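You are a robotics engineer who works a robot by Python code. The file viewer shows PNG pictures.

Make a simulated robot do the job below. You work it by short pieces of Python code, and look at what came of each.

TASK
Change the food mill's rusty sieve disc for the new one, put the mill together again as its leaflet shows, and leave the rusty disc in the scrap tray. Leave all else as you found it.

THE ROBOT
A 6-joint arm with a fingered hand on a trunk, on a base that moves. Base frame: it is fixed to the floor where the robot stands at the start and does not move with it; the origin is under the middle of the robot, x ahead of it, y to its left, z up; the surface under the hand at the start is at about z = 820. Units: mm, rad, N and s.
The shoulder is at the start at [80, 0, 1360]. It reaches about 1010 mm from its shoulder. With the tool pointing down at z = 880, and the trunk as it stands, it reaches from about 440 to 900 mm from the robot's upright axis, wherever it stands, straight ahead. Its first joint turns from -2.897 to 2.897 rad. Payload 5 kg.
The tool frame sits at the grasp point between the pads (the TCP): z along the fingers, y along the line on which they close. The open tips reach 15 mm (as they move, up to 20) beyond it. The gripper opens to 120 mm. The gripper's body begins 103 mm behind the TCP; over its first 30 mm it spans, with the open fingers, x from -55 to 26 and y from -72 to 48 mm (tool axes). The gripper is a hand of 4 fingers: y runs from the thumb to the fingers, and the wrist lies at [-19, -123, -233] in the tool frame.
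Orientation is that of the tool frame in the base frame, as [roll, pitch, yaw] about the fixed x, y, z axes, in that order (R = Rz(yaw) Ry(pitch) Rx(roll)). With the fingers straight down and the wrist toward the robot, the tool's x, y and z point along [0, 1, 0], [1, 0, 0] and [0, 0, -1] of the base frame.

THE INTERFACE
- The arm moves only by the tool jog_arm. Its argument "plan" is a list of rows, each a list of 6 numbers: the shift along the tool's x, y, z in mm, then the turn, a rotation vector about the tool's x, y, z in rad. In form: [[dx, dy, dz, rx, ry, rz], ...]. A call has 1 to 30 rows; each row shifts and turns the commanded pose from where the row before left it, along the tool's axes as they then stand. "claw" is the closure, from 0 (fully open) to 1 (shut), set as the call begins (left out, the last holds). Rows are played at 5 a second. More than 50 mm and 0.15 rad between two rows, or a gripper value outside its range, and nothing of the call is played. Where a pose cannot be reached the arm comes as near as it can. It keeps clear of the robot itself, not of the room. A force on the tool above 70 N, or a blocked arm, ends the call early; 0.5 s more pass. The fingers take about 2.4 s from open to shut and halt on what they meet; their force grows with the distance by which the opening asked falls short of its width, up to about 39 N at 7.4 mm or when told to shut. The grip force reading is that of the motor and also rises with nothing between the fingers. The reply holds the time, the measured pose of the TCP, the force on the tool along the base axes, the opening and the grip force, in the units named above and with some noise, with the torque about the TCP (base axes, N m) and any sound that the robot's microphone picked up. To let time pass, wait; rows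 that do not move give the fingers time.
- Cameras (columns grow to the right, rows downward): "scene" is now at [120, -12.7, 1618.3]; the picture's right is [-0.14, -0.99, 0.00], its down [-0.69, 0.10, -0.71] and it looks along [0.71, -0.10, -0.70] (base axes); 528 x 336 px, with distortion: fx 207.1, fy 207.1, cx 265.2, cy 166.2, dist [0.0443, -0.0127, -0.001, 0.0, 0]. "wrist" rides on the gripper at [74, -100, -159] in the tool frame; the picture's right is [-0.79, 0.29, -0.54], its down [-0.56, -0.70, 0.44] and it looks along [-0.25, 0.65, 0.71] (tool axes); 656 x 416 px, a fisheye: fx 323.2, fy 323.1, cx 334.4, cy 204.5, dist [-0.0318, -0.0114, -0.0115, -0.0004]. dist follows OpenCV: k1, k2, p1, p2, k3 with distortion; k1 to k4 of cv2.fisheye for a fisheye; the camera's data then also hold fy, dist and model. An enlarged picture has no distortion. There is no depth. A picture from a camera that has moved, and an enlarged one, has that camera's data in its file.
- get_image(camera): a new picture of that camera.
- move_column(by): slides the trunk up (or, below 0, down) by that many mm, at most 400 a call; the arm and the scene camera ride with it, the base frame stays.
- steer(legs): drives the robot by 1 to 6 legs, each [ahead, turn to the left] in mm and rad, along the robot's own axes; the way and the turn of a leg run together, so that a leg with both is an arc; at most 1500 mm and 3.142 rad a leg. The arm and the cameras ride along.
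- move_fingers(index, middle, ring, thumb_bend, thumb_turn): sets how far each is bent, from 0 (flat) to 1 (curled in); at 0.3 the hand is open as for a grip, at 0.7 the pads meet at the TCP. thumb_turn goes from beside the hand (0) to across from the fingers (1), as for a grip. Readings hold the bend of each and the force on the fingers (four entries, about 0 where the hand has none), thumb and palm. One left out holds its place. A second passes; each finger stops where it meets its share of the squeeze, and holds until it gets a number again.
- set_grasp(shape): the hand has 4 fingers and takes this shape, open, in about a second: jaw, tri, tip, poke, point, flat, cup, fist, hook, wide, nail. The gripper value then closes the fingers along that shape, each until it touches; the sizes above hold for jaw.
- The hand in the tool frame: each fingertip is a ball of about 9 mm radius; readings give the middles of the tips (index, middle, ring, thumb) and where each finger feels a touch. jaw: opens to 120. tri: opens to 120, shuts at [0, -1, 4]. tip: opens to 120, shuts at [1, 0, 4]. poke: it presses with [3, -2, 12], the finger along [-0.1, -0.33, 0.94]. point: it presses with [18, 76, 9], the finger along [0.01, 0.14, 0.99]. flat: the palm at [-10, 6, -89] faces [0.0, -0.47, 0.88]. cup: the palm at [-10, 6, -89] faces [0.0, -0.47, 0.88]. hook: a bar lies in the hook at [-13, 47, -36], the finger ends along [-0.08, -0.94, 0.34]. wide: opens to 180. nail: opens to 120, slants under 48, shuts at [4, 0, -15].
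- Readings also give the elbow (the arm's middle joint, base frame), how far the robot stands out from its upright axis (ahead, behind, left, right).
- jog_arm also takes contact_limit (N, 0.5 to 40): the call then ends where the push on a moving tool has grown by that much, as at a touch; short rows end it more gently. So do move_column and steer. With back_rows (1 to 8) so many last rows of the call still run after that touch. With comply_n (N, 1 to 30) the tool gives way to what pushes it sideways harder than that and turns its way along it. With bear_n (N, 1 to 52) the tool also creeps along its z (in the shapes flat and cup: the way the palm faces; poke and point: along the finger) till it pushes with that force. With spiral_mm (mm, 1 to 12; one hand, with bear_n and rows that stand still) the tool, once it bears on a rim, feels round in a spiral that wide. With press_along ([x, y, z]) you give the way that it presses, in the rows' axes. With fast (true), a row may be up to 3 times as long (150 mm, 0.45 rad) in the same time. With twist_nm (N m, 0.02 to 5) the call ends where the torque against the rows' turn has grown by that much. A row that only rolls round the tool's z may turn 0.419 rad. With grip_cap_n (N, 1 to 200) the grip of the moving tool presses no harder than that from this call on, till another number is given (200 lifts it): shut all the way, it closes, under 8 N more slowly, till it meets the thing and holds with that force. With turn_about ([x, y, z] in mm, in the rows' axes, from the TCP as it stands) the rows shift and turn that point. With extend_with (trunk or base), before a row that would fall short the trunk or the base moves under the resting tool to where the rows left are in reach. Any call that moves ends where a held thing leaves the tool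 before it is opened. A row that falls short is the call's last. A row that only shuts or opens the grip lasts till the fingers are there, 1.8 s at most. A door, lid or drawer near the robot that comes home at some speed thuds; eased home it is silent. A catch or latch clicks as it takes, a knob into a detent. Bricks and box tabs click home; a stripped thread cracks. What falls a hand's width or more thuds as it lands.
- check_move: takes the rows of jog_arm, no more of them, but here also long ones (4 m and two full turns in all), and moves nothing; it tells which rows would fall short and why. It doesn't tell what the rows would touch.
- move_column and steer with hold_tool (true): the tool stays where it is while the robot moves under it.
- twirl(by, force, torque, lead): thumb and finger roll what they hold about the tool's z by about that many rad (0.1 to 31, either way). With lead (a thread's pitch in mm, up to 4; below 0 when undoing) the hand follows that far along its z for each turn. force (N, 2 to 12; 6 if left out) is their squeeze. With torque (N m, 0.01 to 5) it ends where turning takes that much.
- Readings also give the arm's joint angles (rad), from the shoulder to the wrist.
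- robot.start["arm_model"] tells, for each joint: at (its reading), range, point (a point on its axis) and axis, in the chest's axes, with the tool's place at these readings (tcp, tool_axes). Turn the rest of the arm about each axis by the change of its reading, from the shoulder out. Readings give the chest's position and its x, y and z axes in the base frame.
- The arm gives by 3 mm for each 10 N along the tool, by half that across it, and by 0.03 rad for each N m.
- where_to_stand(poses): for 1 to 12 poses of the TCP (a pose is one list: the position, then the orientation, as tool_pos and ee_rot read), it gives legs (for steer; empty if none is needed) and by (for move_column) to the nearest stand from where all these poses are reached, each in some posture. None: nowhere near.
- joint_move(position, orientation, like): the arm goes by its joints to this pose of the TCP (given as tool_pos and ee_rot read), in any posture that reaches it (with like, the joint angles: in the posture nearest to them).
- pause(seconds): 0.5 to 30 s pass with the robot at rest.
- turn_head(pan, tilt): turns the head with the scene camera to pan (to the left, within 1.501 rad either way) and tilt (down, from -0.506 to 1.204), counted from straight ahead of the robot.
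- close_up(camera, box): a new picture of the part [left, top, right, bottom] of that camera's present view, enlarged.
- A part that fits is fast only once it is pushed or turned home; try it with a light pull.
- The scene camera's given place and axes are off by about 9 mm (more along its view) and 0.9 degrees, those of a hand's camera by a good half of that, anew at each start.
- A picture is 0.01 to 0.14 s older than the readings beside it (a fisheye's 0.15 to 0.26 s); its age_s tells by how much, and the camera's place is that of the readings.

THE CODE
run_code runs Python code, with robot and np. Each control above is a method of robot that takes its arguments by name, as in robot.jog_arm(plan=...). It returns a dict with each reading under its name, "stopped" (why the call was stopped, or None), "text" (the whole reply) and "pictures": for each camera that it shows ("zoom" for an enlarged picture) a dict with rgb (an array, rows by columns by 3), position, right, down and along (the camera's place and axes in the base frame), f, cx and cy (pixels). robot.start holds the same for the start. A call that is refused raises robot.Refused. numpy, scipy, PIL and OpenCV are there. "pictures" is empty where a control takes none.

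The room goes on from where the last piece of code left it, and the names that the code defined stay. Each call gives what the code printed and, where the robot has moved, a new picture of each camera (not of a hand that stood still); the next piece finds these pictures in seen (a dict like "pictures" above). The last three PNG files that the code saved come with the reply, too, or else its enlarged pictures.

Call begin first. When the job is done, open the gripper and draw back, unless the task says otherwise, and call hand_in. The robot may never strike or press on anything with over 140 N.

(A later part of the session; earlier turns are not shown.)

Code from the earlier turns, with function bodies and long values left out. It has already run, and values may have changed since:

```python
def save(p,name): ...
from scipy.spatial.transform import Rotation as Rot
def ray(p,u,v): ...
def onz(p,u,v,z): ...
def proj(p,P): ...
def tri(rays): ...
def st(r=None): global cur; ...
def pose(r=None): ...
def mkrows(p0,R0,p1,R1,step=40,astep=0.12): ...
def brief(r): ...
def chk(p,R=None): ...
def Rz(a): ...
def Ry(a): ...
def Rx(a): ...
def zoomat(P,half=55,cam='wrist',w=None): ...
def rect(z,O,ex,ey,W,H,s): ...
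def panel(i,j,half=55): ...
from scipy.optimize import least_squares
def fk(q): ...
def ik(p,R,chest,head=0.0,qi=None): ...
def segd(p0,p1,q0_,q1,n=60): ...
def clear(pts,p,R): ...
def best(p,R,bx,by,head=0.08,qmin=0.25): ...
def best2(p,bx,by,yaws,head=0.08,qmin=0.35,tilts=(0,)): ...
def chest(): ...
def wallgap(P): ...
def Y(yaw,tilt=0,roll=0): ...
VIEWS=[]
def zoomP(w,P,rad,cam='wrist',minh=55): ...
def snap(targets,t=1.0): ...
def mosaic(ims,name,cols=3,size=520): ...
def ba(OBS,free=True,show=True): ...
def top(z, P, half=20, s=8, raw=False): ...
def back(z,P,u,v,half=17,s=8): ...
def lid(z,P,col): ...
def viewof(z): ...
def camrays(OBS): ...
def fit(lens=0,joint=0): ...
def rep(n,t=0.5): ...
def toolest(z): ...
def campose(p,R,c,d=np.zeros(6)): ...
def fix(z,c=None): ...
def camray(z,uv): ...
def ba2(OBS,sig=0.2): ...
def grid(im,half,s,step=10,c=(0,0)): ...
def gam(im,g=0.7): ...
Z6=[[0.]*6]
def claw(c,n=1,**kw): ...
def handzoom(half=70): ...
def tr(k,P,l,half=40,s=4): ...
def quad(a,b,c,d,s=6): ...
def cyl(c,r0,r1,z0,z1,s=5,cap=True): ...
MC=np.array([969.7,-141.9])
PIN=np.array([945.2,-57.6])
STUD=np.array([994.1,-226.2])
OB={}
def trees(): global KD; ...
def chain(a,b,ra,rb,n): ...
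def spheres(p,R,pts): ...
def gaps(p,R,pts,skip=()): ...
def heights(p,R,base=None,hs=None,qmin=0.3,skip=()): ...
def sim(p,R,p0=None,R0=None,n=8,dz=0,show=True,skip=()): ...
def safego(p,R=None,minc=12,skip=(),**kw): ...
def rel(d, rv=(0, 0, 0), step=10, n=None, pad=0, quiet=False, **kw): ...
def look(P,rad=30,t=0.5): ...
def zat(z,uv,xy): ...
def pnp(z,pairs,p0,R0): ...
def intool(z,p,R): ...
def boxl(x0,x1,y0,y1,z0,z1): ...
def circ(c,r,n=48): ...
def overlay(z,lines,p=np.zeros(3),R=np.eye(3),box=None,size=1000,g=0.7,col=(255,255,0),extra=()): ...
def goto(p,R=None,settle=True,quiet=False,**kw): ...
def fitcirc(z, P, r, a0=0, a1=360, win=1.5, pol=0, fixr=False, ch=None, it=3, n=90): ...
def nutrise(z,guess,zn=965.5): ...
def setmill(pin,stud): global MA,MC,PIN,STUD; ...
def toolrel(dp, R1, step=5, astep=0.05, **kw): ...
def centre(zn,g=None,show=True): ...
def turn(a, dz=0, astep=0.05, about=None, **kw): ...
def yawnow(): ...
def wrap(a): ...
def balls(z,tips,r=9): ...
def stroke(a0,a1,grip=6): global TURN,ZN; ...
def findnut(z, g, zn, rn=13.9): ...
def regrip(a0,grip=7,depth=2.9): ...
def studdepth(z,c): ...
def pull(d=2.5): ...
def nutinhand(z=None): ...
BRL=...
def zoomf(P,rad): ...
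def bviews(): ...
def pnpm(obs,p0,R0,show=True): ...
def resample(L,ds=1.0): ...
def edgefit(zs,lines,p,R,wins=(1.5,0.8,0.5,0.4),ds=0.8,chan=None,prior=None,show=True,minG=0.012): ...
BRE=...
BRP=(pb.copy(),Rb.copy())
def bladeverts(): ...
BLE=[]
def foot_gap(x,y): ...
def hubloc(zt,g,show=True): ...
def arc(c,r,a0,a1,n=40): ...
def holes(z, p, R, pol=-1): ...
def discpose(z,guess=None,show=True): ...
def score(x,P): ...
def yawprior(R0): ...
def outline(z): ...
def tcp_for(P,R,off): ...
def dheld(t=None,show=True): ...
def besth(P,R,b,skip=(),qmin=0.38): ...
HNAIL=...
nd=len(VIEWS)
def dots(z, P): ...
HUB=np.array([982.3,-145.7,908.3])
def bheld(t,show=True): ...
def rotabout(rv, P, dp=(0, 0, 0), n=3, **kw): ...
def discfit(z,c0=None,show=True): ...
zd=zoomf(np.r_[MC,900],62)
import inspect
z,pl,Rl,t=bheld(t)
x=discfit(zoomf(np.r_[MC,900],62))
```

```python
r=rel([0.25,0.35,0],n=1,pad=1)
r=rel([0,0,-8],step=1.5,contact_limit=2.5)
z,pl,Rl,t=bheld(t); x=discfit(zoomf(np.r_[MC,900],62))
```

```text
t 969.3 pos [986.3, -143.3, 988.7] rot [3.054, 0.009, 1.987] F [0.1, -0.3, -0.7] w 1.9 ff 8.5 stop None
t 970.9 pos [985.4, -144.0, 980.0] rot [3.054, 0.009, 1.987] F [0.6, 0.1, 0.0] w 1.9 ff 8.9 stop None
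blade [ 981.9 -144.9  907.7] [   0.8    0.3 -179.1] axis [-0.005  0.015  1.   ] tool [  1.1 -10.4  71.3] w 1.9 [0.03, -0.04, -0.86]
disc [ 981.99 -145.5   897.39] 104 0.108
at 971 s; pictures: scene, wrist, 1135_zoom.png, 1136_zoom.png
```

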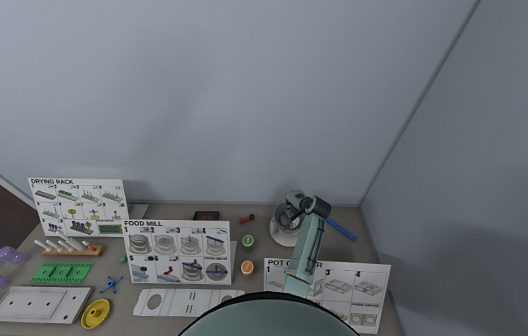

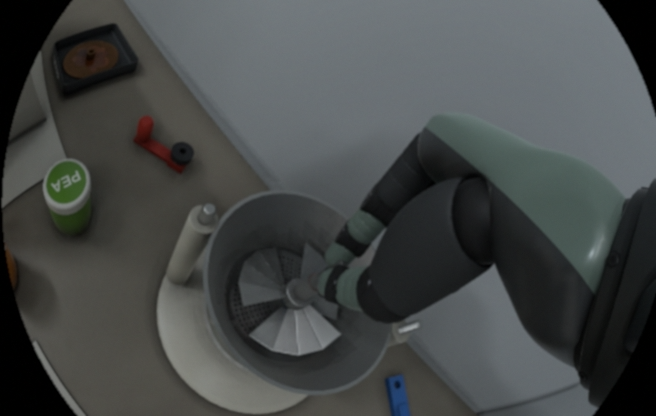

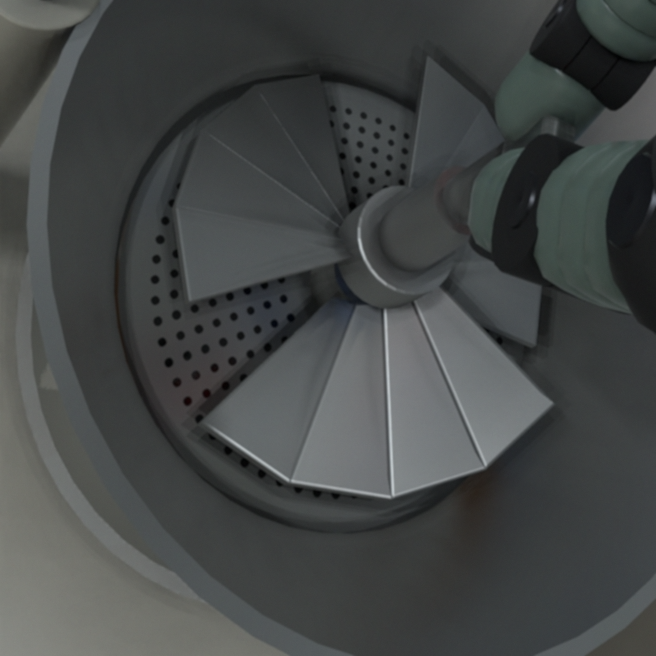

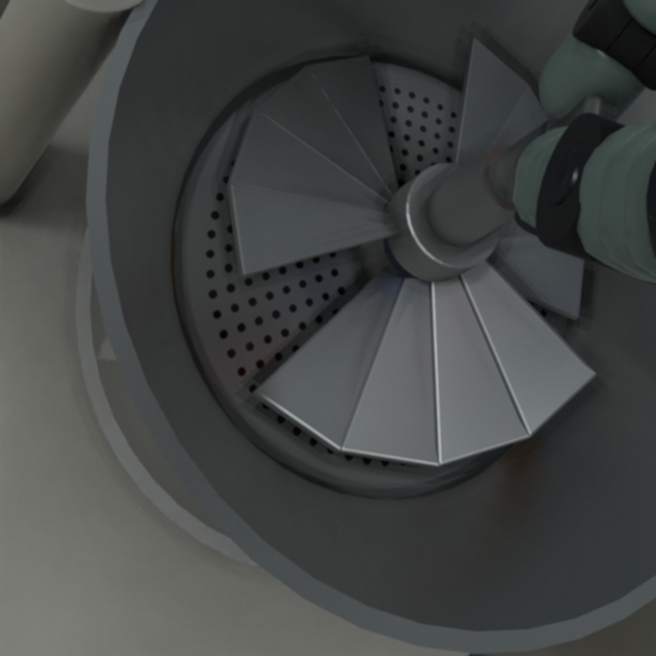

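```python
r=rel([0,-0.2,-10],step=1.0,contact_limit=2.0)
z,pl,Rl,t=bheld(t); x=discfit(zoomf(np.r_[MC,900],62))
```

```text
t 974.1 pos [987.3, -144.1, 970.9] rot [3.054, 0.009, 1.987] F [0.5, -0.1, 1.1] w 1.9 ff 8.4 stop stopped in row 11: the force on the tool changed by as much as was asked; the commanded pose now lies on the row's line, as far along as the tool got
blade [ 983.  -144.1  899.2] [   0.2    0.6 -179.4] axis [-0.011  0.003  1.   ] tool [  1.9 -10.1  71.4] w 1.9 [-0.33, -0.43, 0.44]
disc [ 983.38 -144.58  895.93] 90 0.102
at 975 s; pictures: scene, wrist, 1141_zoom.png, 1142_zoom.png
```

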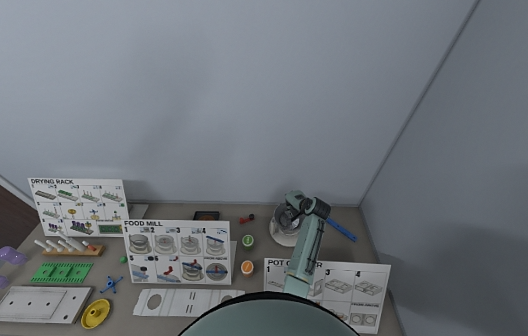

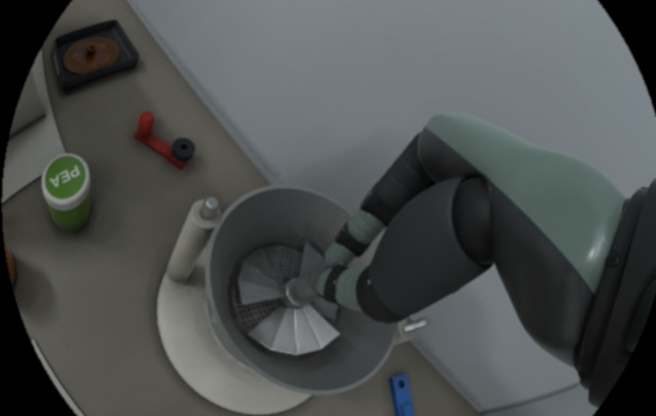

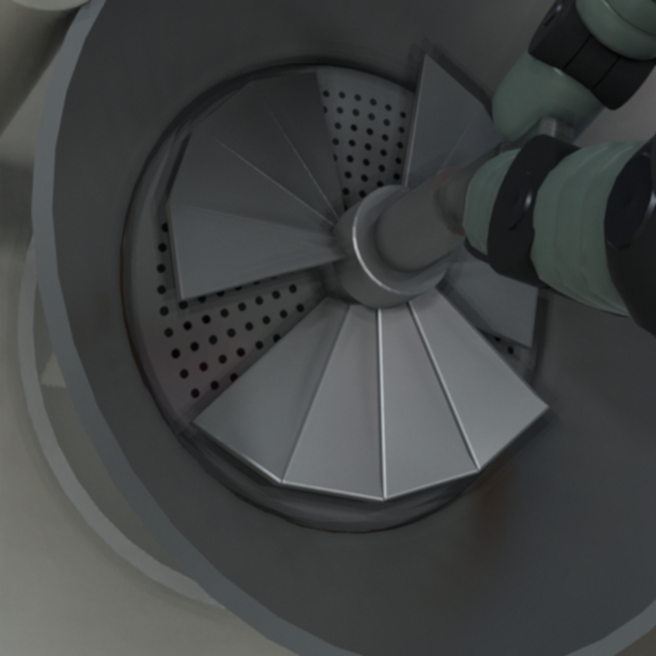

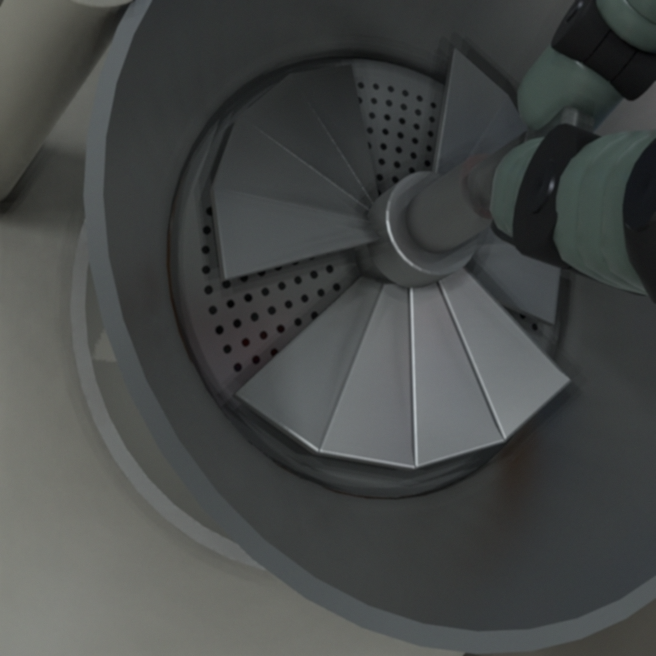

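```python
r=claw(0.88,3);brief(r)
r=claw(0.72,3);brief(r)
print(r['text'][:1200])
z=look(np.r_[MC,925],62)
pl2,Rl2=edgefit([z],BLE,pl,Rl,wins=(3,2,1,0.5,0.4));print(Rl2[:,2].round(3))
```

```text
t 976.5 pos [987.3, -144.0, 970.8] rot [3.054, 0.009, 1.987] F [-0.6, 0.7, 0.6] w 15.0 ff 0.1 stop None
t 977.9 pos [987.4, -143.9, 970.8] rot [3.054, 0.009, 1.987] F [0.3, 0.2, 0.8] w 30.8 ff 0.0 stop None
clock: 977.9
tool_pos: [987.4, -143.9, 970.8]
ee_rot: [3.054, 0.009, 1.987]
force: [0.3, 0.2, 0.8]
mean force: [0.09, 0.17, 0.1]
moment: [0.01, -0.03, 0.04]
width: 30.8
finger_force: 0.0
shape: tip
bend: [0.58, 0.93, 0.95, 0.59, 1.0]
finger forces: [0.0, 0.0, 0.0, 0.0, 0.0, 0.0]
fingertips: [[1.6, 25.3, 5.1], [-12.1, -3.6, -55.8], [-33.1, -8.5, -66.1], [0.4, -27.3, 4.6]]
joint angles: [0.403, 0.22, 0.0, 1.536, 0.485, -1.196, -0.766]
elbow: [536.7, -118.6, 1169.6]
joints allow a turn about the tool's z of: [3.316, -1.92]
trunk travel left (down, up): [-837.0, 3.0]
robot x, y, heading: [333.4, -90.6, 0.105]
stands out: [694.0, 296.0, 338.0, 338.0]
chest position: [335.8, -88.7, 1558.0]
chest axes: [[0.9944, 0.1052, 0.0], [-0.1052, 0.9944, 0.0001], [0.0, 0.0, 1.0]]
head pan, tilt: [0.0, 0.799]
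edge pos [ 980.6 -143.2  901.2] rpy [  -1.    -0.7 -179.4] n 225 med 0.051
[ 0.013 -0.017  1.   ]
at 978 s; pictures: scene, wrist, 1148_zoom.png
```

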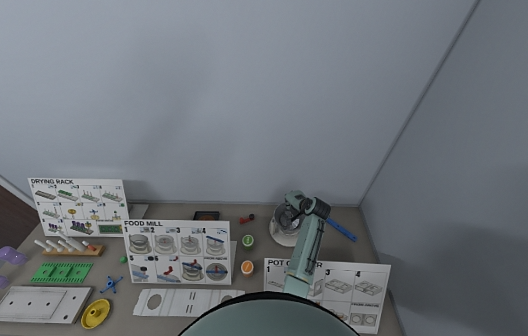

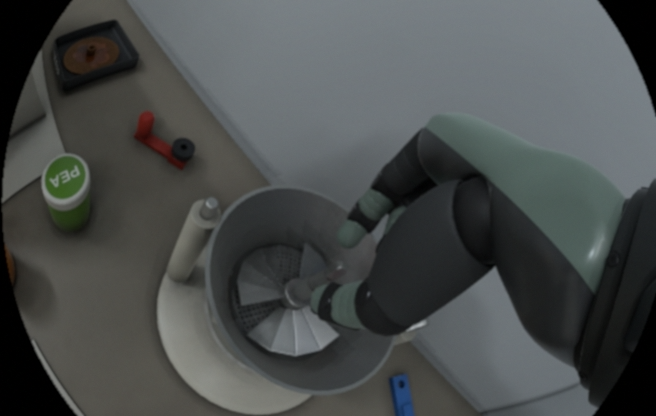

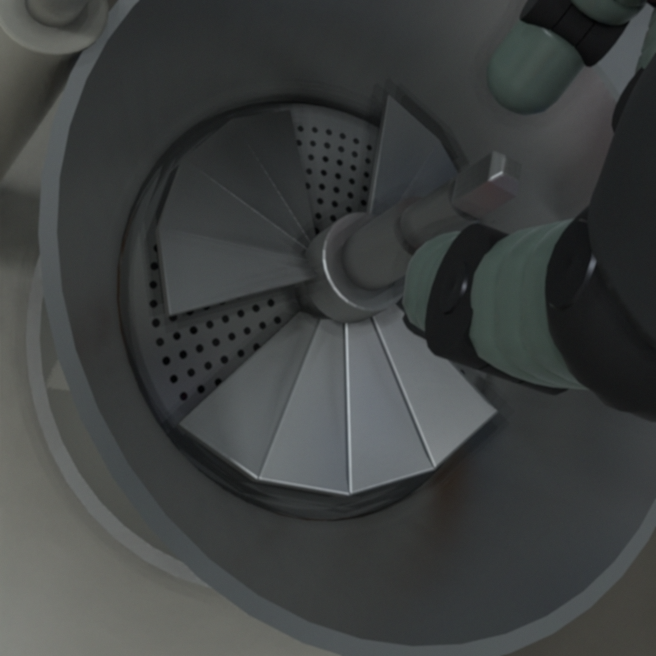

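```python
r=rel([0,0,45],step=8)
z=look(np.r_[MC,960],25);zp=zoomf(np.r_[PIN,955],20);zs=zoomf(np.r_[STUD,958],20);zb=zoomf(np.r_[MC,915],60)
pl2,Rl2=edgefit([zb],BLE,pl,Rl,wins=(3,2,1,0.5,0.4));print(Rl2[:,2].round(3));x=discfit(zb)
mosaic([gam(a['rgb']) for a in (z,zp,zs,zb)],'m.png',cols=2,size=600)
Z1=dict(z=z,zp=zp,zs=zs,zb=zb)
print(OB.keys(), BRP)
```

```text
t 980.0 pos [986.8, -142.5, 1017.6] rot [3.054, 0.009, 1.987] F [1.3, 0.3, -0.5] w 31.0 ff 0.0 stop None
edge pos [ 981.7 -143.8  901. ] rpy [  -0.1    0.7 -179.5] n 284 med 0.054
[-0.012 -0.003  1.   ]
disc [ 983.02 -144.18  897.03] 81 0.101
dict_keys(['pc', 'fm', 'pots', 'mill', 'crank', 'pbridge', 'tray']) (array([1014.242, -397.886,  826.357]), array([[ 0.618, -0.786, -0.012],
       [ 0.786,  0.618,  0.015],
       [-0.004, -0.018,  1.   ]]))
at 980 s; pictures: scene, wrist, m.png
```

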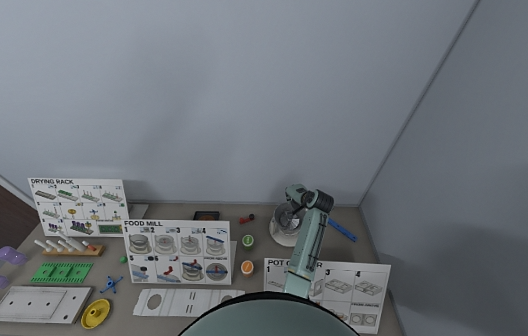

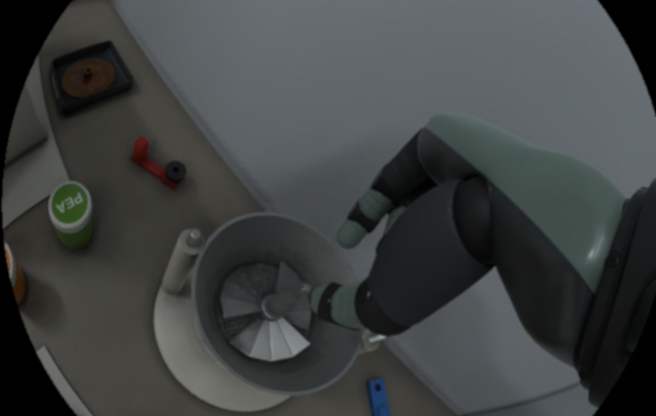

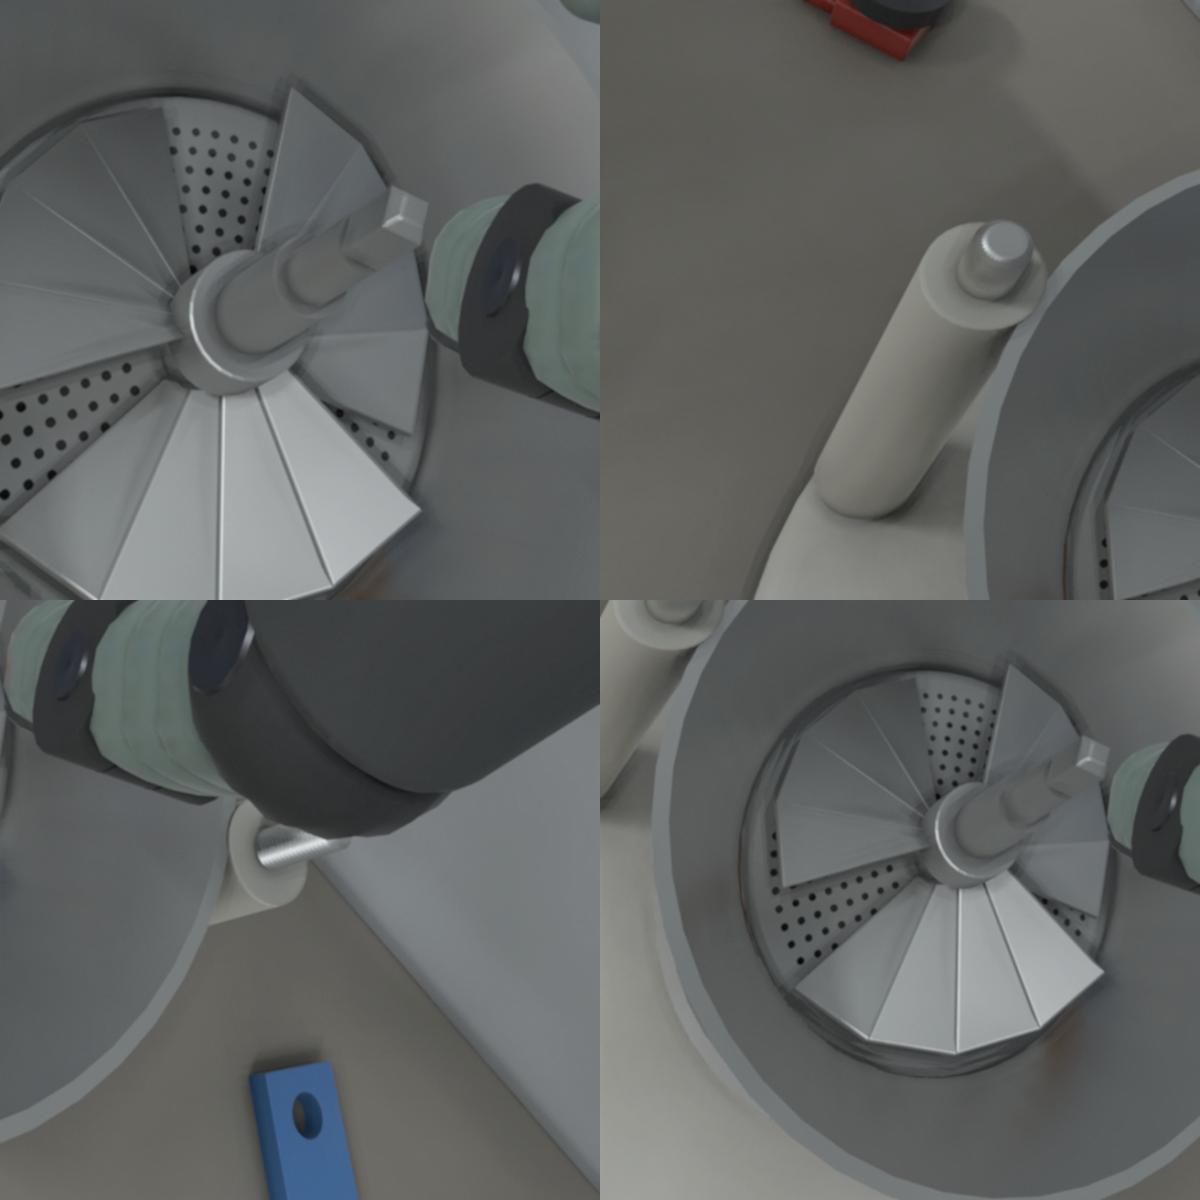

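```python
for L in BRE: 
    L=np.array(L);print(len(L),L.min(0).round(1),L.max(0).round(1))
print(len(BRL))
OB['shaft']=cyl(MC,6,4,915,977);trees()
print(HNAIL.shape if hasattr(HNAIL,'shape') else type(HNAIL))
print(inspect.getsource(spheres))
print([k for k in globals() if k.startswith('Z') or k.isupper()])
```

```text
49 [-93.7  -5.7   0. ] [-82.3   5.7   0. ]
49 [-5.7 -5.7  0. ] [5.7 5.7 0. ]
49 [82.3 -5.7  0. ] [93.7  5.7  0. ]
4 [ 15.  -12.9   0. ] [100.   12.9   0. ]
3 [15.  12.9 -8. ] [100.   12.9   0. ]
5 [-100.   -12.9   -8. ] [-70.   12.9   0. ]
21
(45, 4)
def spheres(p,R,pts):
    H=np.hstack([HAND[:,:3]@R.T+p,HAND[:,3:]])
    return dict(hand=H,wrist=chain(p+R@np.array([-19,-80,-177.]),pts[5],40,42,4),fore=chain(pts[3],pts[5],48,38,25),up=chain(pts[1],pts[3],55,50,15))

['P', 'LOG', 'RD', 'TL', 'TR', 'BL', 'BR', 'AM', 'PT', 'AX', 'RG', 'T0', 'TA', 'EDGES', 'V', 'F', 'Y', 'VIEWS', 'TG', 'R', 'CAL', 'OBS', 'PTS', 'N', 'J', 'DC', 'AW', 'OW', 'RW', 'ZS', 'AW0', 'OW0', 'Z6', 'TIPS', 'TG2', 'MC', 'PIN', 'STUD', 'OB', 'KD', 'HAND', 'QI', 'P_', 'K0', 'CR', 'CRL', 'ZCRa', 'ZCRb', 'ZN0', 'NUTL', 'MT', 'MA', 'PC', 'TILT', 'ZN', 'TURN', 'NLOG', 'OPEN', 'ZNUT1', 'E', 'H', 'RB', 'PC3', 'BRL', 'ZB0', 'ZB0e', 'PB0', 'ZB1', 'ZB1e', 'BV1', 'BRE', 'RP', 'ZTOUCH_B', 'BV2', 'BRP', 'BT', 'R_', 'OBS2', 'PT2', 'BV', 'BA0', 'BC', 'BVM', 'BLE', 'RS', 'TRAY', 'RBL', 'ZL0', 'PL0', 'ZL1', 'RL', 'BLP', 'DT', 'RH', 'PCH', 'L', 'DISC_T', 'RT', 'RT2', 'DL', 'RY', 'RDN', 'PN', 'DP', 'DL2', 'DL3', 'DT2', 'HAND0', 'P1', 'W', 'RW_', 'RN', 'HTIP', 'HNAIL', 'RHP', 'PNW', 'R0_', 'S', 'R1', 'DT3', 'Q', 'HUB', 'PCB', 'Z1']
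at 980 s; pictures: none, as the robot has not moved
```

```python
HAND=HNAIL
pb,Rb=BRP
yb=np.arctan2(Rb[1,0],Rb[0,0])-np.pi/2;print(yb)
RG_=Y(yb,-0.04)
for zz in (1020,950,880,840,814):
    print(zz,heights([pb[0],pb[1],zz],RG_,skip=('pbridge',)))
sim([pb[0],pb[1],1020],RG_)
sim([pb[0],pb[1],900],RG_,p0=np.array([pb[0],pb[1],1020]),R0=RG_)
sim([pb[0],pb[1],814],RG_,p0=np.array([pb[0],pb[1],900]),R0=RG_,skip=('pbridge',))
```

```text
-0.6664100056493788
1020 [(1560, 1.38, {'hand': (75, 'rwall'), 'wrist': (146, 'rwall'), 'fore': (93, 'pc'), 'up': (130, 'pc')}), (1540, 1.42, {'hand': (75, 'rwall'), 'wrist': (146, 'rwall'), 'fore': (82, 'pc'), 'up': (116, 'pc')})]
950 [(1560, 1.18, {'hand': (75, 'rwall'), 'wrist': (141, 'pc'), 'fore': (63, 'pc'), 'up': (130, 'pc')}), (1540, 1.24, {'hand': (75, 'rwall'), 'wrist': (141, 'pc'), 'fore': (52, 'pc'), 'up': (118, 'pc')})]
880 [(1560, 0.89, {'hand': (73, 'mill'), 'wrist': (118, 'pc'), 'fore': (34, 'pc'), 'up': (127, 'pc')}), (1540, 0.99, {'hand': (73, 'mill'), 'wrist': (118, 'pc'), 'fore': (22, 'pc'), 'up': (115, 'pc')})]
840 [(1560, 0.64, {'hand': (50, 'mill'), 'wrist': (117, 'mill'), 'fore': (27, 'pc'), 'up': (127, 'pc')}), (1540, 0.78, {'hand': (50, 'mill'), 'wrist': (117, 'mill'), 'fore': (10, 'pc'), 'up': (111, 'pc')})]
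814 [(1540, 0.58, {'hand': (34, 'mill'), 'wrist': (107, 'mill'), 'fore': (10, 'pc'), 'up': (111, 'pc')}), (1520, 0.74, {'hand': (34, 'mill'), 'wrist': (107, 'mill'), 'fore': (-8, 'pc'), 'up': (97, 'pc')})]
gaps {'hand': (55, 'shaft'), 'wrist': (146, 'rwall'), 'fore': (80, 'pc'), 'up': (128, 'pc')} ikerr 0.0 q [ 0.58  0.43  0.    1.38 -0.13 -1.14  0.2 ]
gaps {'hand': (75, 'rwall'), 'wrist': (122, 'pc'), 'fore': (40, 'pc'), 'up': (127, 'pc')} ikerr 0.0 q [ 0.58  0.45  0.    1.   -0.17 -0.78  0.27]
gaps {'hand': (34, 'mill'), 'wrist': (107, 'mill'), 'fore': (25, 'pc'), 'up': (124, 'pc')} ikerr 0.0 q [ 0.58  0.67  0.    0.3  -0.38 -0.32  0.51]
at 980 s; pictures: none, as the robot has not moved
```

```python
r=rel([0,0,15],step=8,quiet=True)
r=st(robot.set_grasp(shape='nail'));r=claw(0.62,2,grip_cap_n=12);brief(r)
safego([pb[0],pb[1],1025],RG_,step=25,astep=0.1)
safego([pb[0],pb[1],875],RG_,step=20,skip=('pbridge',))
z=look(pb+[0,0,0],32);ZB=[z,zoomf(pb+Rb@[88,0,0],25),zoomf(pb+Rb@[-88,0,0],25)]
pb2,Rb2=edgefit(ZB,BRE,pb,Rb,wins=(3,1.5,0.8,0.5,0.4))
mosaic([overlay(a,BRL,pb2,Rb2) for a in ZB],'m.png',cols=3,size=600)
```

```text
t 984.4 pos [985.1, -144.7, 1031.7] rot [3.054, 0.009, 1.987] F [-0.7, -0.4, 0.4] w 45.8 ff 0.0 stop None
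t 987.7 pos [1016.5, -397.0, 1023.8] rot [3.098, 0.001, 0.909] F [0.0, 0.2, 0.4] w 46.2 ff 0.0 stop None
t 990.2 pos [1013.6, -398.4, 874.7] rot [3.102, 0.001, 0.899] F [0.0, 0.1, -1.1] w 46.2 ff 0.1 stop None
edge pos [1014.4 -398.3  827.1] rpy [-1.3  0.6 51.5] n 449 med 0.02
at 991 s; pictures: scene, wrist, m.png
```

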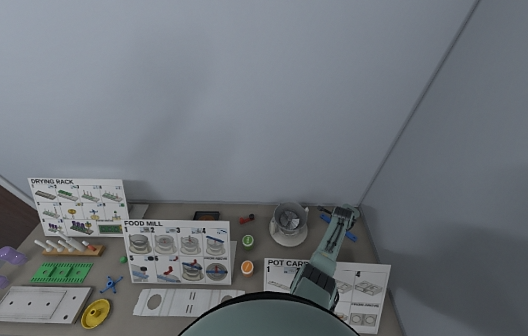

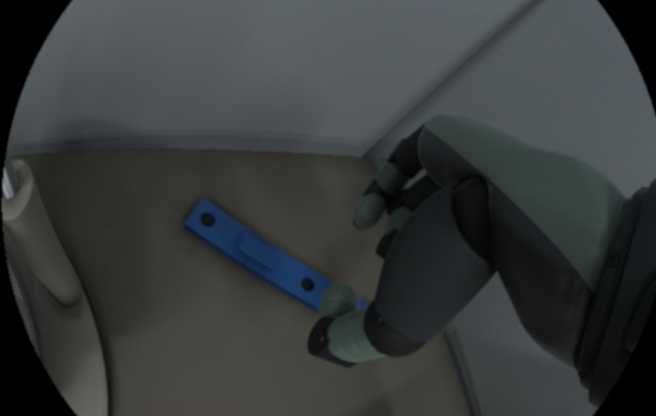

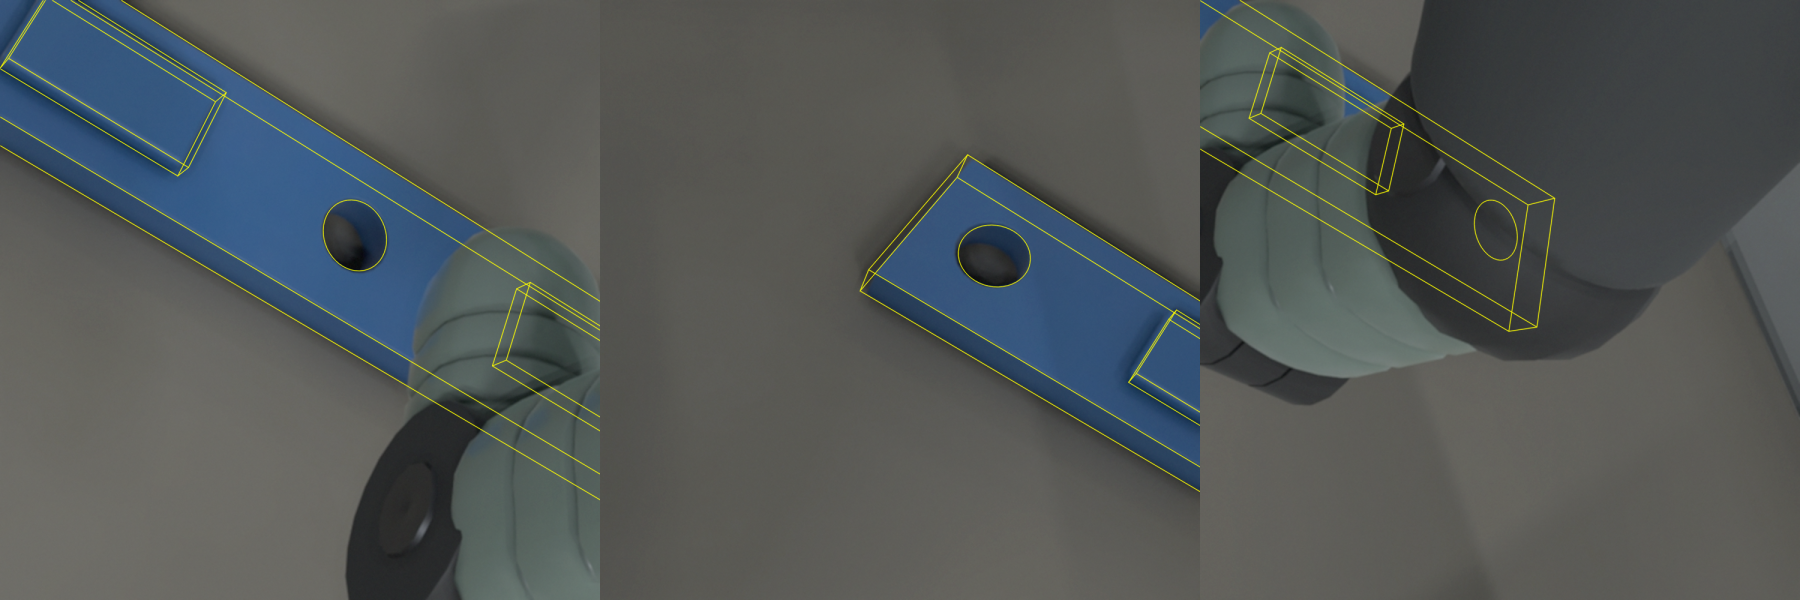

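```python
r=claw(0.68,3);print(r['width'],r['fingertips'])
tp=np.array(r['fingertips']);PN_=(tp[0]+tp[3])/2;print(PN_)
yb=np.arctan2(Rb2[1,0],Rb2[0,0])-np.pi/2;RG_=Y(yb,-0.04)
P=tcp_for([pb2[0],pb2[1],848],RG_,PN_);print(P)
safego(P,RG_,step=10,skip=('pbridge',))
def bfit(pb,Rb,wins=(3,1.5,0.8,0.5,0.4),t=0.5):
    z=look(pb+Rb@[10,0,0],32,t);ZB=[z,zoomf(pb+Rb@[88,0,0],25),zoomf(pb+Rb@[-88,0,0],25)]
    a,b=edgefit(ZB,BRE,pb,Rb,wins=wins);return ZB,a,b
ZB,pb3,Rb3=bfit(pb2,Rb2);tb=intool(ZB[0],pb3,Rb3);print(tb[0].round(1),tb[1].round(3))
mosaic([overlay(a,BRL,pb3,Rb3) for a in ZB],'m.png',cols=3,size=600)
```

```text
37.7 [[2.1, 27.9, -14.9], [-12.2, -5.2, -55.6], [-32.5, -8.0, -67.0], [3.2, -28.9, -15.9]]
[  2.65  -0.5  -15.4 ]
[1013.612 -401.042  832.632]
t 993.9 pos [1013.8, -399.6, 833.6] rot [3.11, -0.005, 0.9] F [0.8, 0.1, -0.4] w 37.6 ff 0.1 stop None
edge pos [1014.6 -398.   826.3] rpy [-1.   0.3 51.7] n 446 med 0.039
[ 1.7 -0.9  6.5] [[ 1.    -0.003  0.009]
 [-0.003 -1.     0.015]
 [ 0.009 -0.015 -1.   ]]
at 994 s; pictures: scene, wrist, m.png
```

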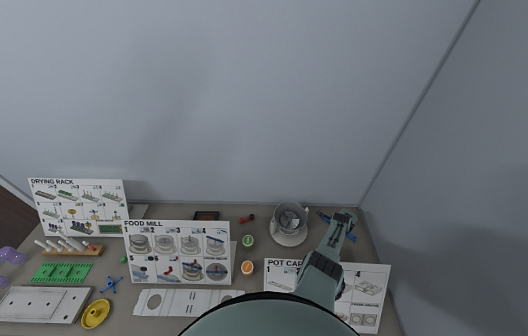

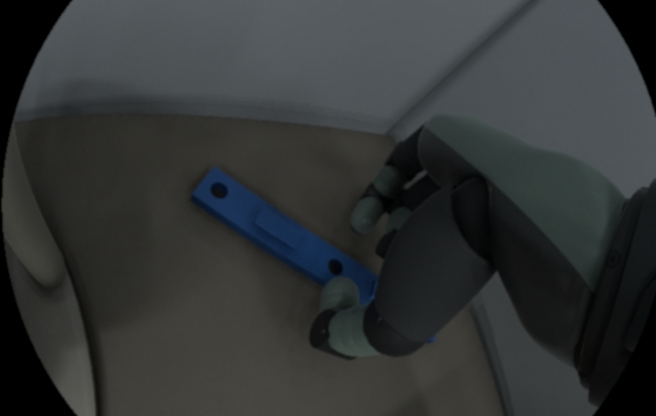

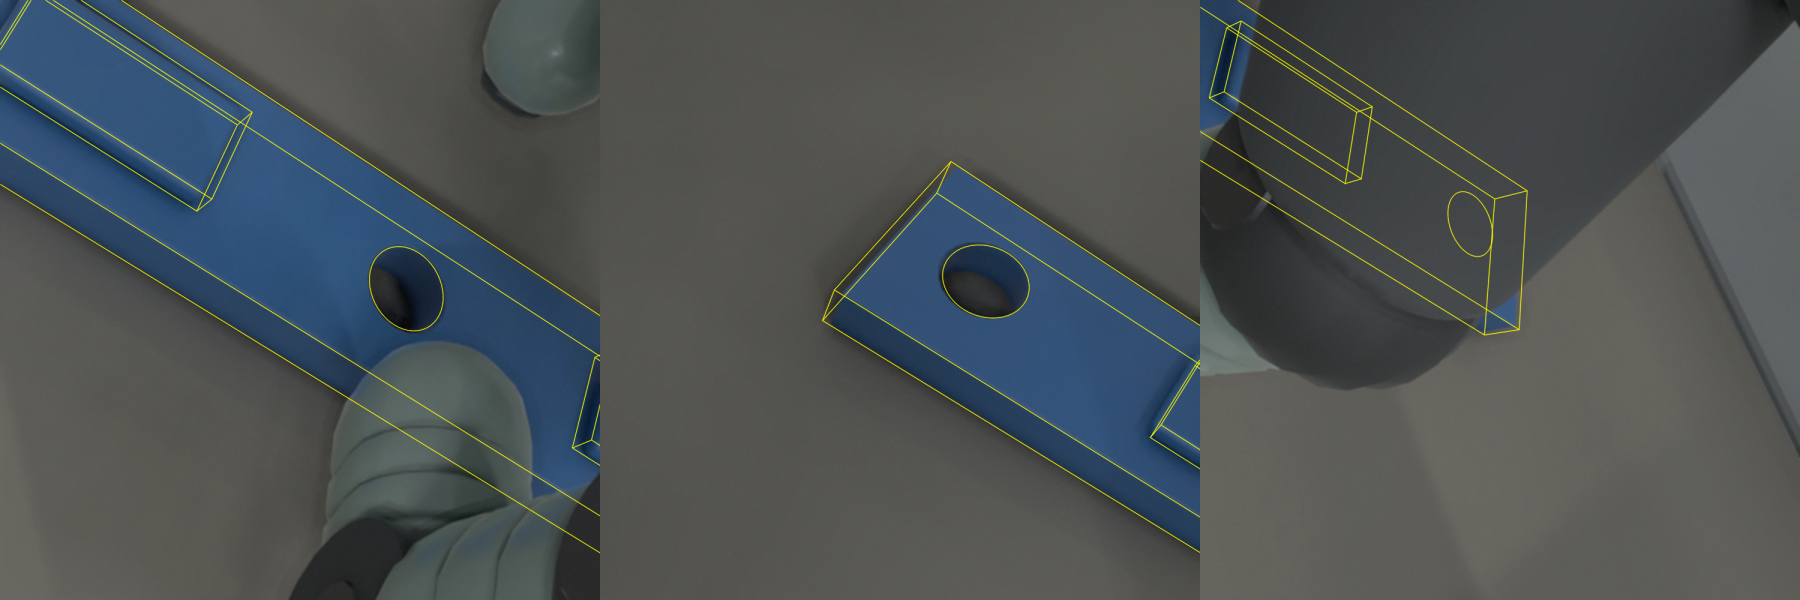

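```python
p,R=pose()
d=R@np.array([-1.7,0,0]);d[2]=0
rel(d,n=1,pad=1)
r=st(robot.move_column(by=-8,hold_tool=True));brief(r);print(r['chest position'],r['joint angles'])
sim(pose()[0]+[0,0,-21],pose()[1],skip=('pbridge',))
r=rel([0,0,-13],step=4,contact_limit=3)
ZB,pb3,Rb3=bfit(pb2,Rb2);tb=intool(ZB[0],pb3,Rb3);print(tb[0].round(1),tb[1].round(3))
mosaic([overlay(a,BRL,pb3,Rb3) for a in ZB],'m.png',cols=3,size=600)
print(cur['joint angles'],cur['elbow'])
```

```text
t 995.0 pos [1014.1, -402.1, 833.3] rot [3.11, -0.005, 0.9] F [0.9, -0.1, 0.3] w 37.6 ff 0.0 stop None
t 995.8 pos [1013.0, -402.1, 834.1] rot [3.105, -0.006, 0.901] F [0.1, 0.1, 0.5] w 37.6 ff 0.0 stop None
[336.6, -90.4, 1549.3] [0.593, 0.536, 0.0, 0.672, -0.213, -0.546, 0.328]
gaps {'hand': (37, 'mill'), 'wrist': (112, 'mill'), 'fore': (17, 'pc'), 'up': (118, 'pc')} ikerr 0.0 q [ 0.59  0.61  0.    0.47 -0.28 -0.42  0.4 ]
t 997.1 pos [1012.8, -401.7, 821.5] rot [3.108, -0.005, 0.9] F [-0.1, -0.2, -0.9] w 37.6 ff 0.0 stop None
edge pos [1014.3 -398.2  827.5] rpy [-0.9  0.2 51.8] n 436 med 0.041
[ 3.9 -1.1 -5.7] [[ 1.    -0.004  0.008]
 [-0.004 -1.     0.018]
 [ 0.008 -0.018 -1.   ]]
[0.595, 0.576, 0.0, 0.557, -0.243, -0.473, 0.361] [638.5, -197.0, 1227.3]
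at 998 s; pictures: scene, wrist, m.png
```

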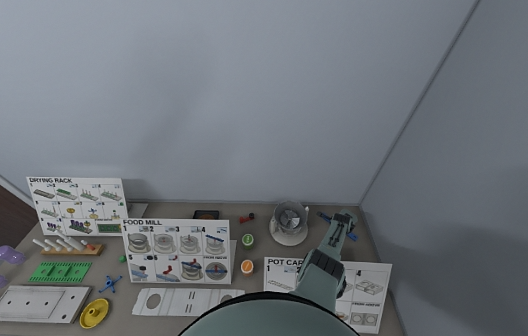

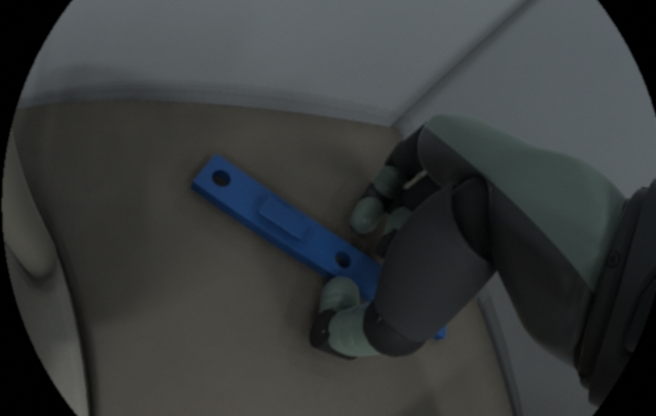

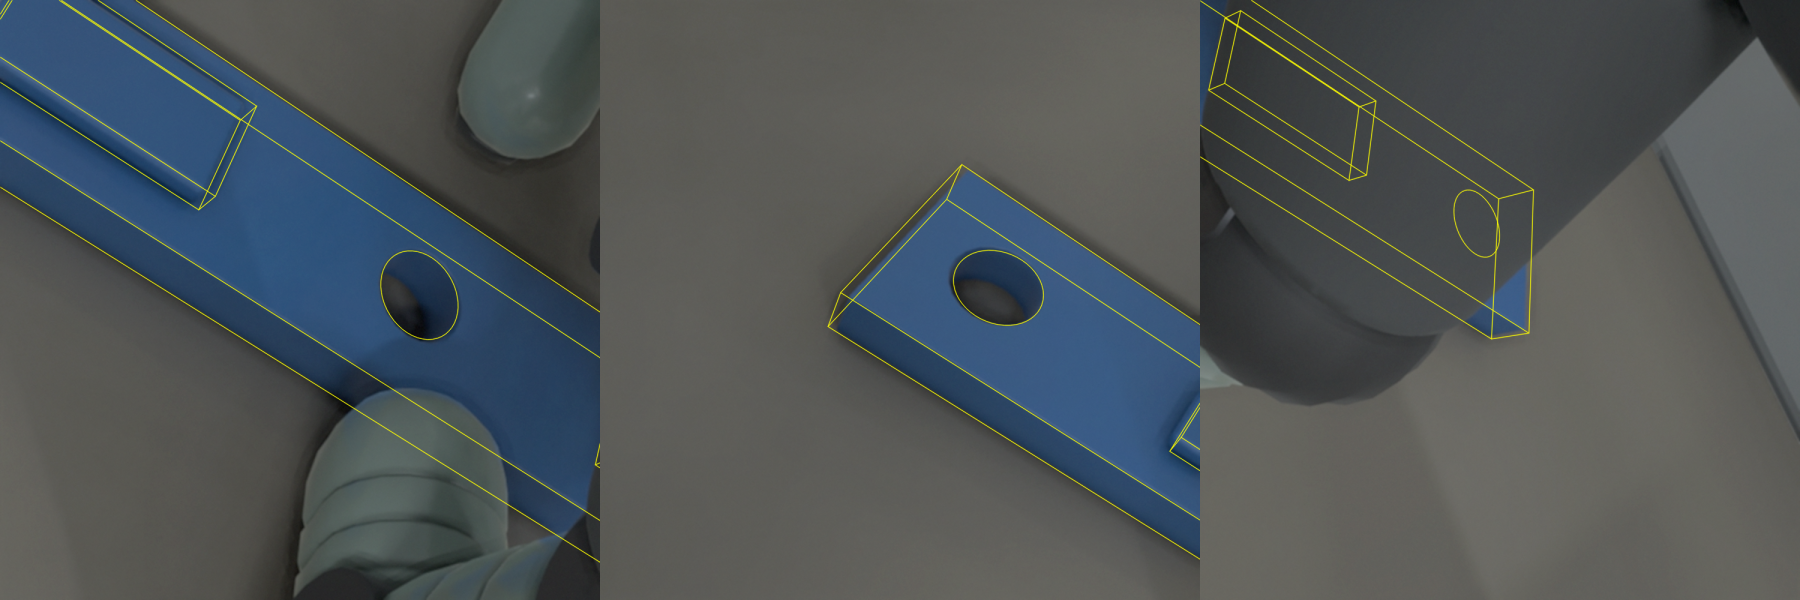

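```python
r=rel([0,0,-12],step=1.2,contact_limit=2.5);print(r['finger forces'],r.get('touch'),r['fingertips'])
r=st(robot.jog_arm(plan=Z6*8,claw=1.0,grip_cap_n=14,bear_n=2));brief(r);print(r['finger forces'],r.get('touch'),r['fingertips'],r.get('mean force'))
ZB,pb3,Rb3=bfit(pb2,Rb2);tb=intool(ZB[0],pb3,Rb3);print(tb[0].round(1),tb[1].round(3))
mosaic([overlay(a,BRL,pb3,Rb3) for a in ZB],'m.png',cols=3,size=600)
```

```text
t 999.6 pos [1014.1, -401.3, 814.4] rot [3.108, -0.005, 0.9] F [-0.3, -0.1, 0.8] w 37.6 ff 0.0 stop stopped in row 7: the force on the tool changed by as much as was asked; the commanded pose now lies on the row's line, as far along as the tool got
[0.0, 0.1, 0.1, 0.0, 0.7, 0.0] [None, None, None, [3.9, -29.3, -6.2]] [[2.1, 27.9, -14.9], [-12.8, -4.7, -54.8], [-32.6, -8.2, -65.0], [3.2, -28.9, -15.9]]
t 1002.6 pos [1014.5, -401.6, 814.2] rot [3.108, -0.005, 0.9] F [-0.6, 0.1, 3.2] w 19.6 ff 13.6 stop None
[14.1, 0.0, 0.0, 0.1, 15.2, 0.0] [[1.4, 11.7, -9.9], None, None, [0.1, -13.9, -9.8]] [[3.7, 17.7, -14.0], [-12.0, -3.4, -68.6], [-33.2, -6.3, -77.9], [3.3, -21.2, -16.9]] [-0.59, 0.38, 2.0]
edge pos [1015.8 -398.5  826.9] rpy [-0.9  0.1 51.5] n 438 med 0.042
[  3.1  -0.3 -12.5] [[ 1.     0.001  0.008]
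 [ 0.001 -1.     0.018]
 [ 0.008 -0.018 -1.   ]]
at 1003 s; pictures: scene, wrist, m.png
```

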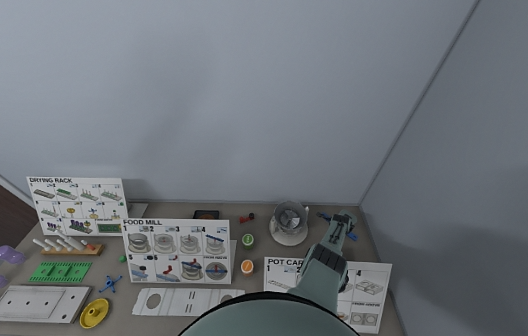

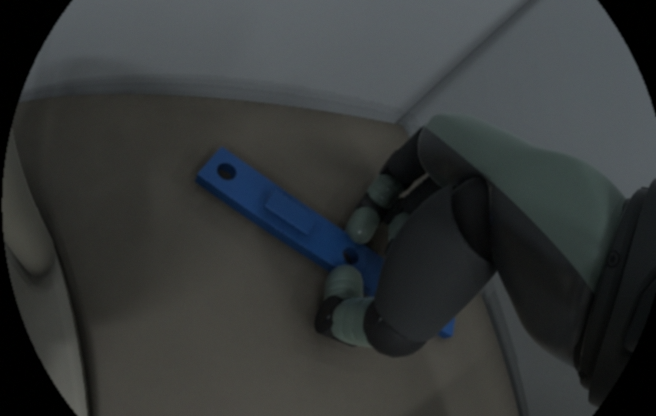

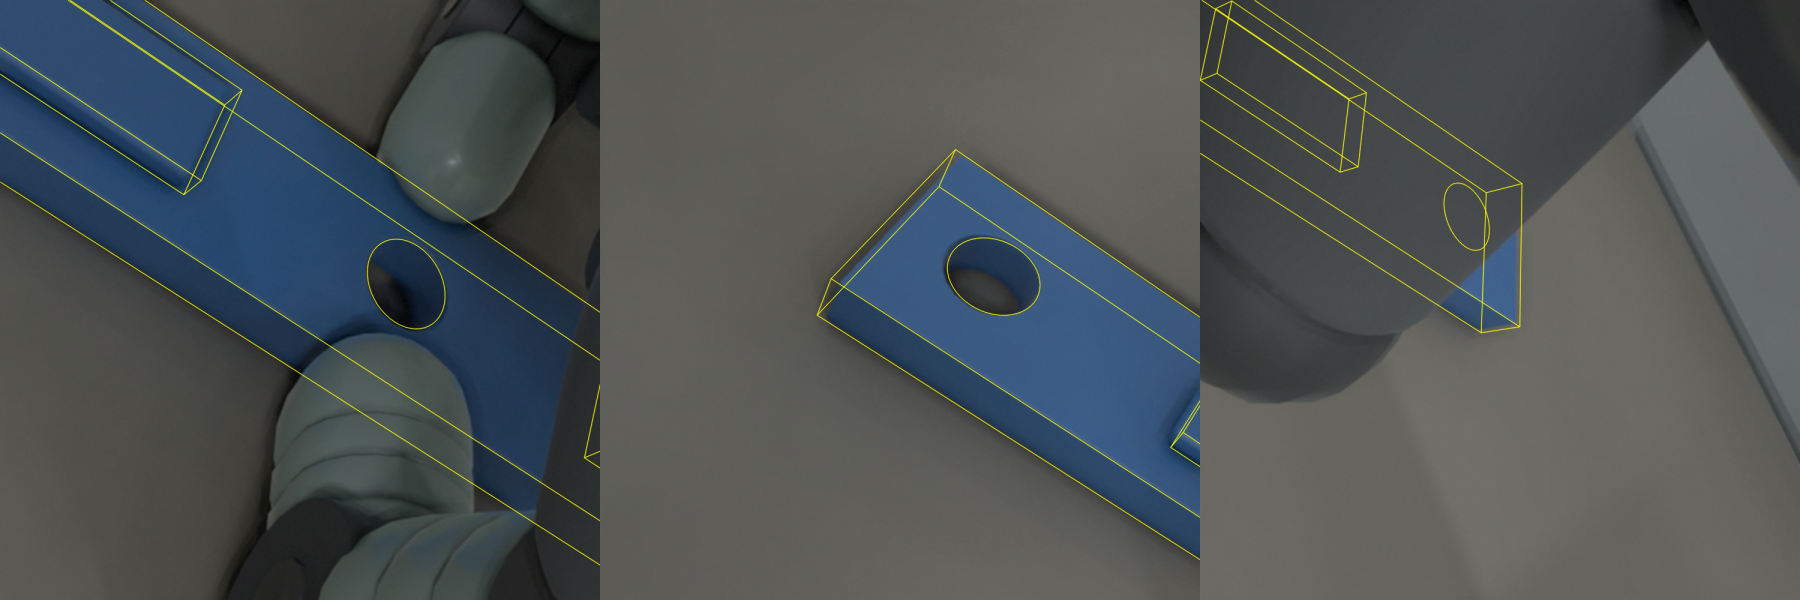

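```python
def brheld(tb,show=True,t=0.5):
    p,R=pose();P=p+R@tb[0];Rr=R@tb[1]
    z=look(P+Rr@[10,0,0],32,t);ZB=[z,zoomf(P+Rr@[88,0,0],25),zoomf(P+Rr@[-88,0,0],25)]
    p,R=toolest(z);a,b=edgefit(ZB,BRE,p+R@tb[0],R@tb[1],wins=(3,1.5,0.8,0.5,0.4),show=False);tb=intool(z,a,b)
    if show: print('bridge',a.round(1),Rot.from_matrix(b).as_euler('xyz',degrees=True).round(1),'tool',tb[0].round(1),Rot.from_matrix(tb[1]@np.diag([1,-1,-1])).as_euler('xyz',degrees=True).round(1),'w',cur['width'],cur['mean force'])
    return ZB,a,b,tb
r=rel([0,0,12],step=3);print(r['finger forces'],r.get('touch'),r['fingertips'])
ZB,pb3,Rb3,tb=brheld(tb)
ZB,pb3,Rb3,tb=brheld(tb,t=2.0);print(cur['finger forces'],cur.get('touch'),cur['fingertips'])
mosaic([overlay(a,BRL,pb3,Rb3) for a in ZB],'m.png',cols=3,size=600)
```

```text
t 1004.2 pos [1013.1, -401.6, 825.6] rot [3.108, -0.005, 0.9] F [-0.5, -0.6, -0.6] w 19.5 ff 14.2 stop None
[12.6, 0.0, 0.1, 0.0, 12.6, 0.0] [[1.4, 11.5, -9.9], None, None, [1.0, -14.5, -9.3]] [[3.7, 17.7, -14.0], [-12.0, -3.4, -68.6], [-33.2, -6.3, -77.9], [2.6, -20.9, -16.0]]
bridge [1014.4 -398.8  837.7] [-1.7  2.  51.1] tool [  3.4  -0.5 -12.1] [ 0.2 -2.4  0.4] w 19.5 [-0.36, 0.09, -0.67]
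bridge [1014.2 -398.8  837.7] [-2.   2.4 51.8] tool [  3.2  -0.7 -12.1] [-0.1 -2.7 -0.3] w 19.4 [-0.19, -0.11, -0.44]
[12.4, 0.1, 0.0, 0.1, 12.5, 0.0] [[0.6, 11.9, -9.5], None, None, [0.6, -14.4, -9.8]] [[3.7, 17.7, -14.0], [-12.3, -2.1, -68.8], [-33.2, -4.9, -77.3], [2.6, -20.9, -16.0]]
at 1007 s; pictures: scene, wrist, m.png
```

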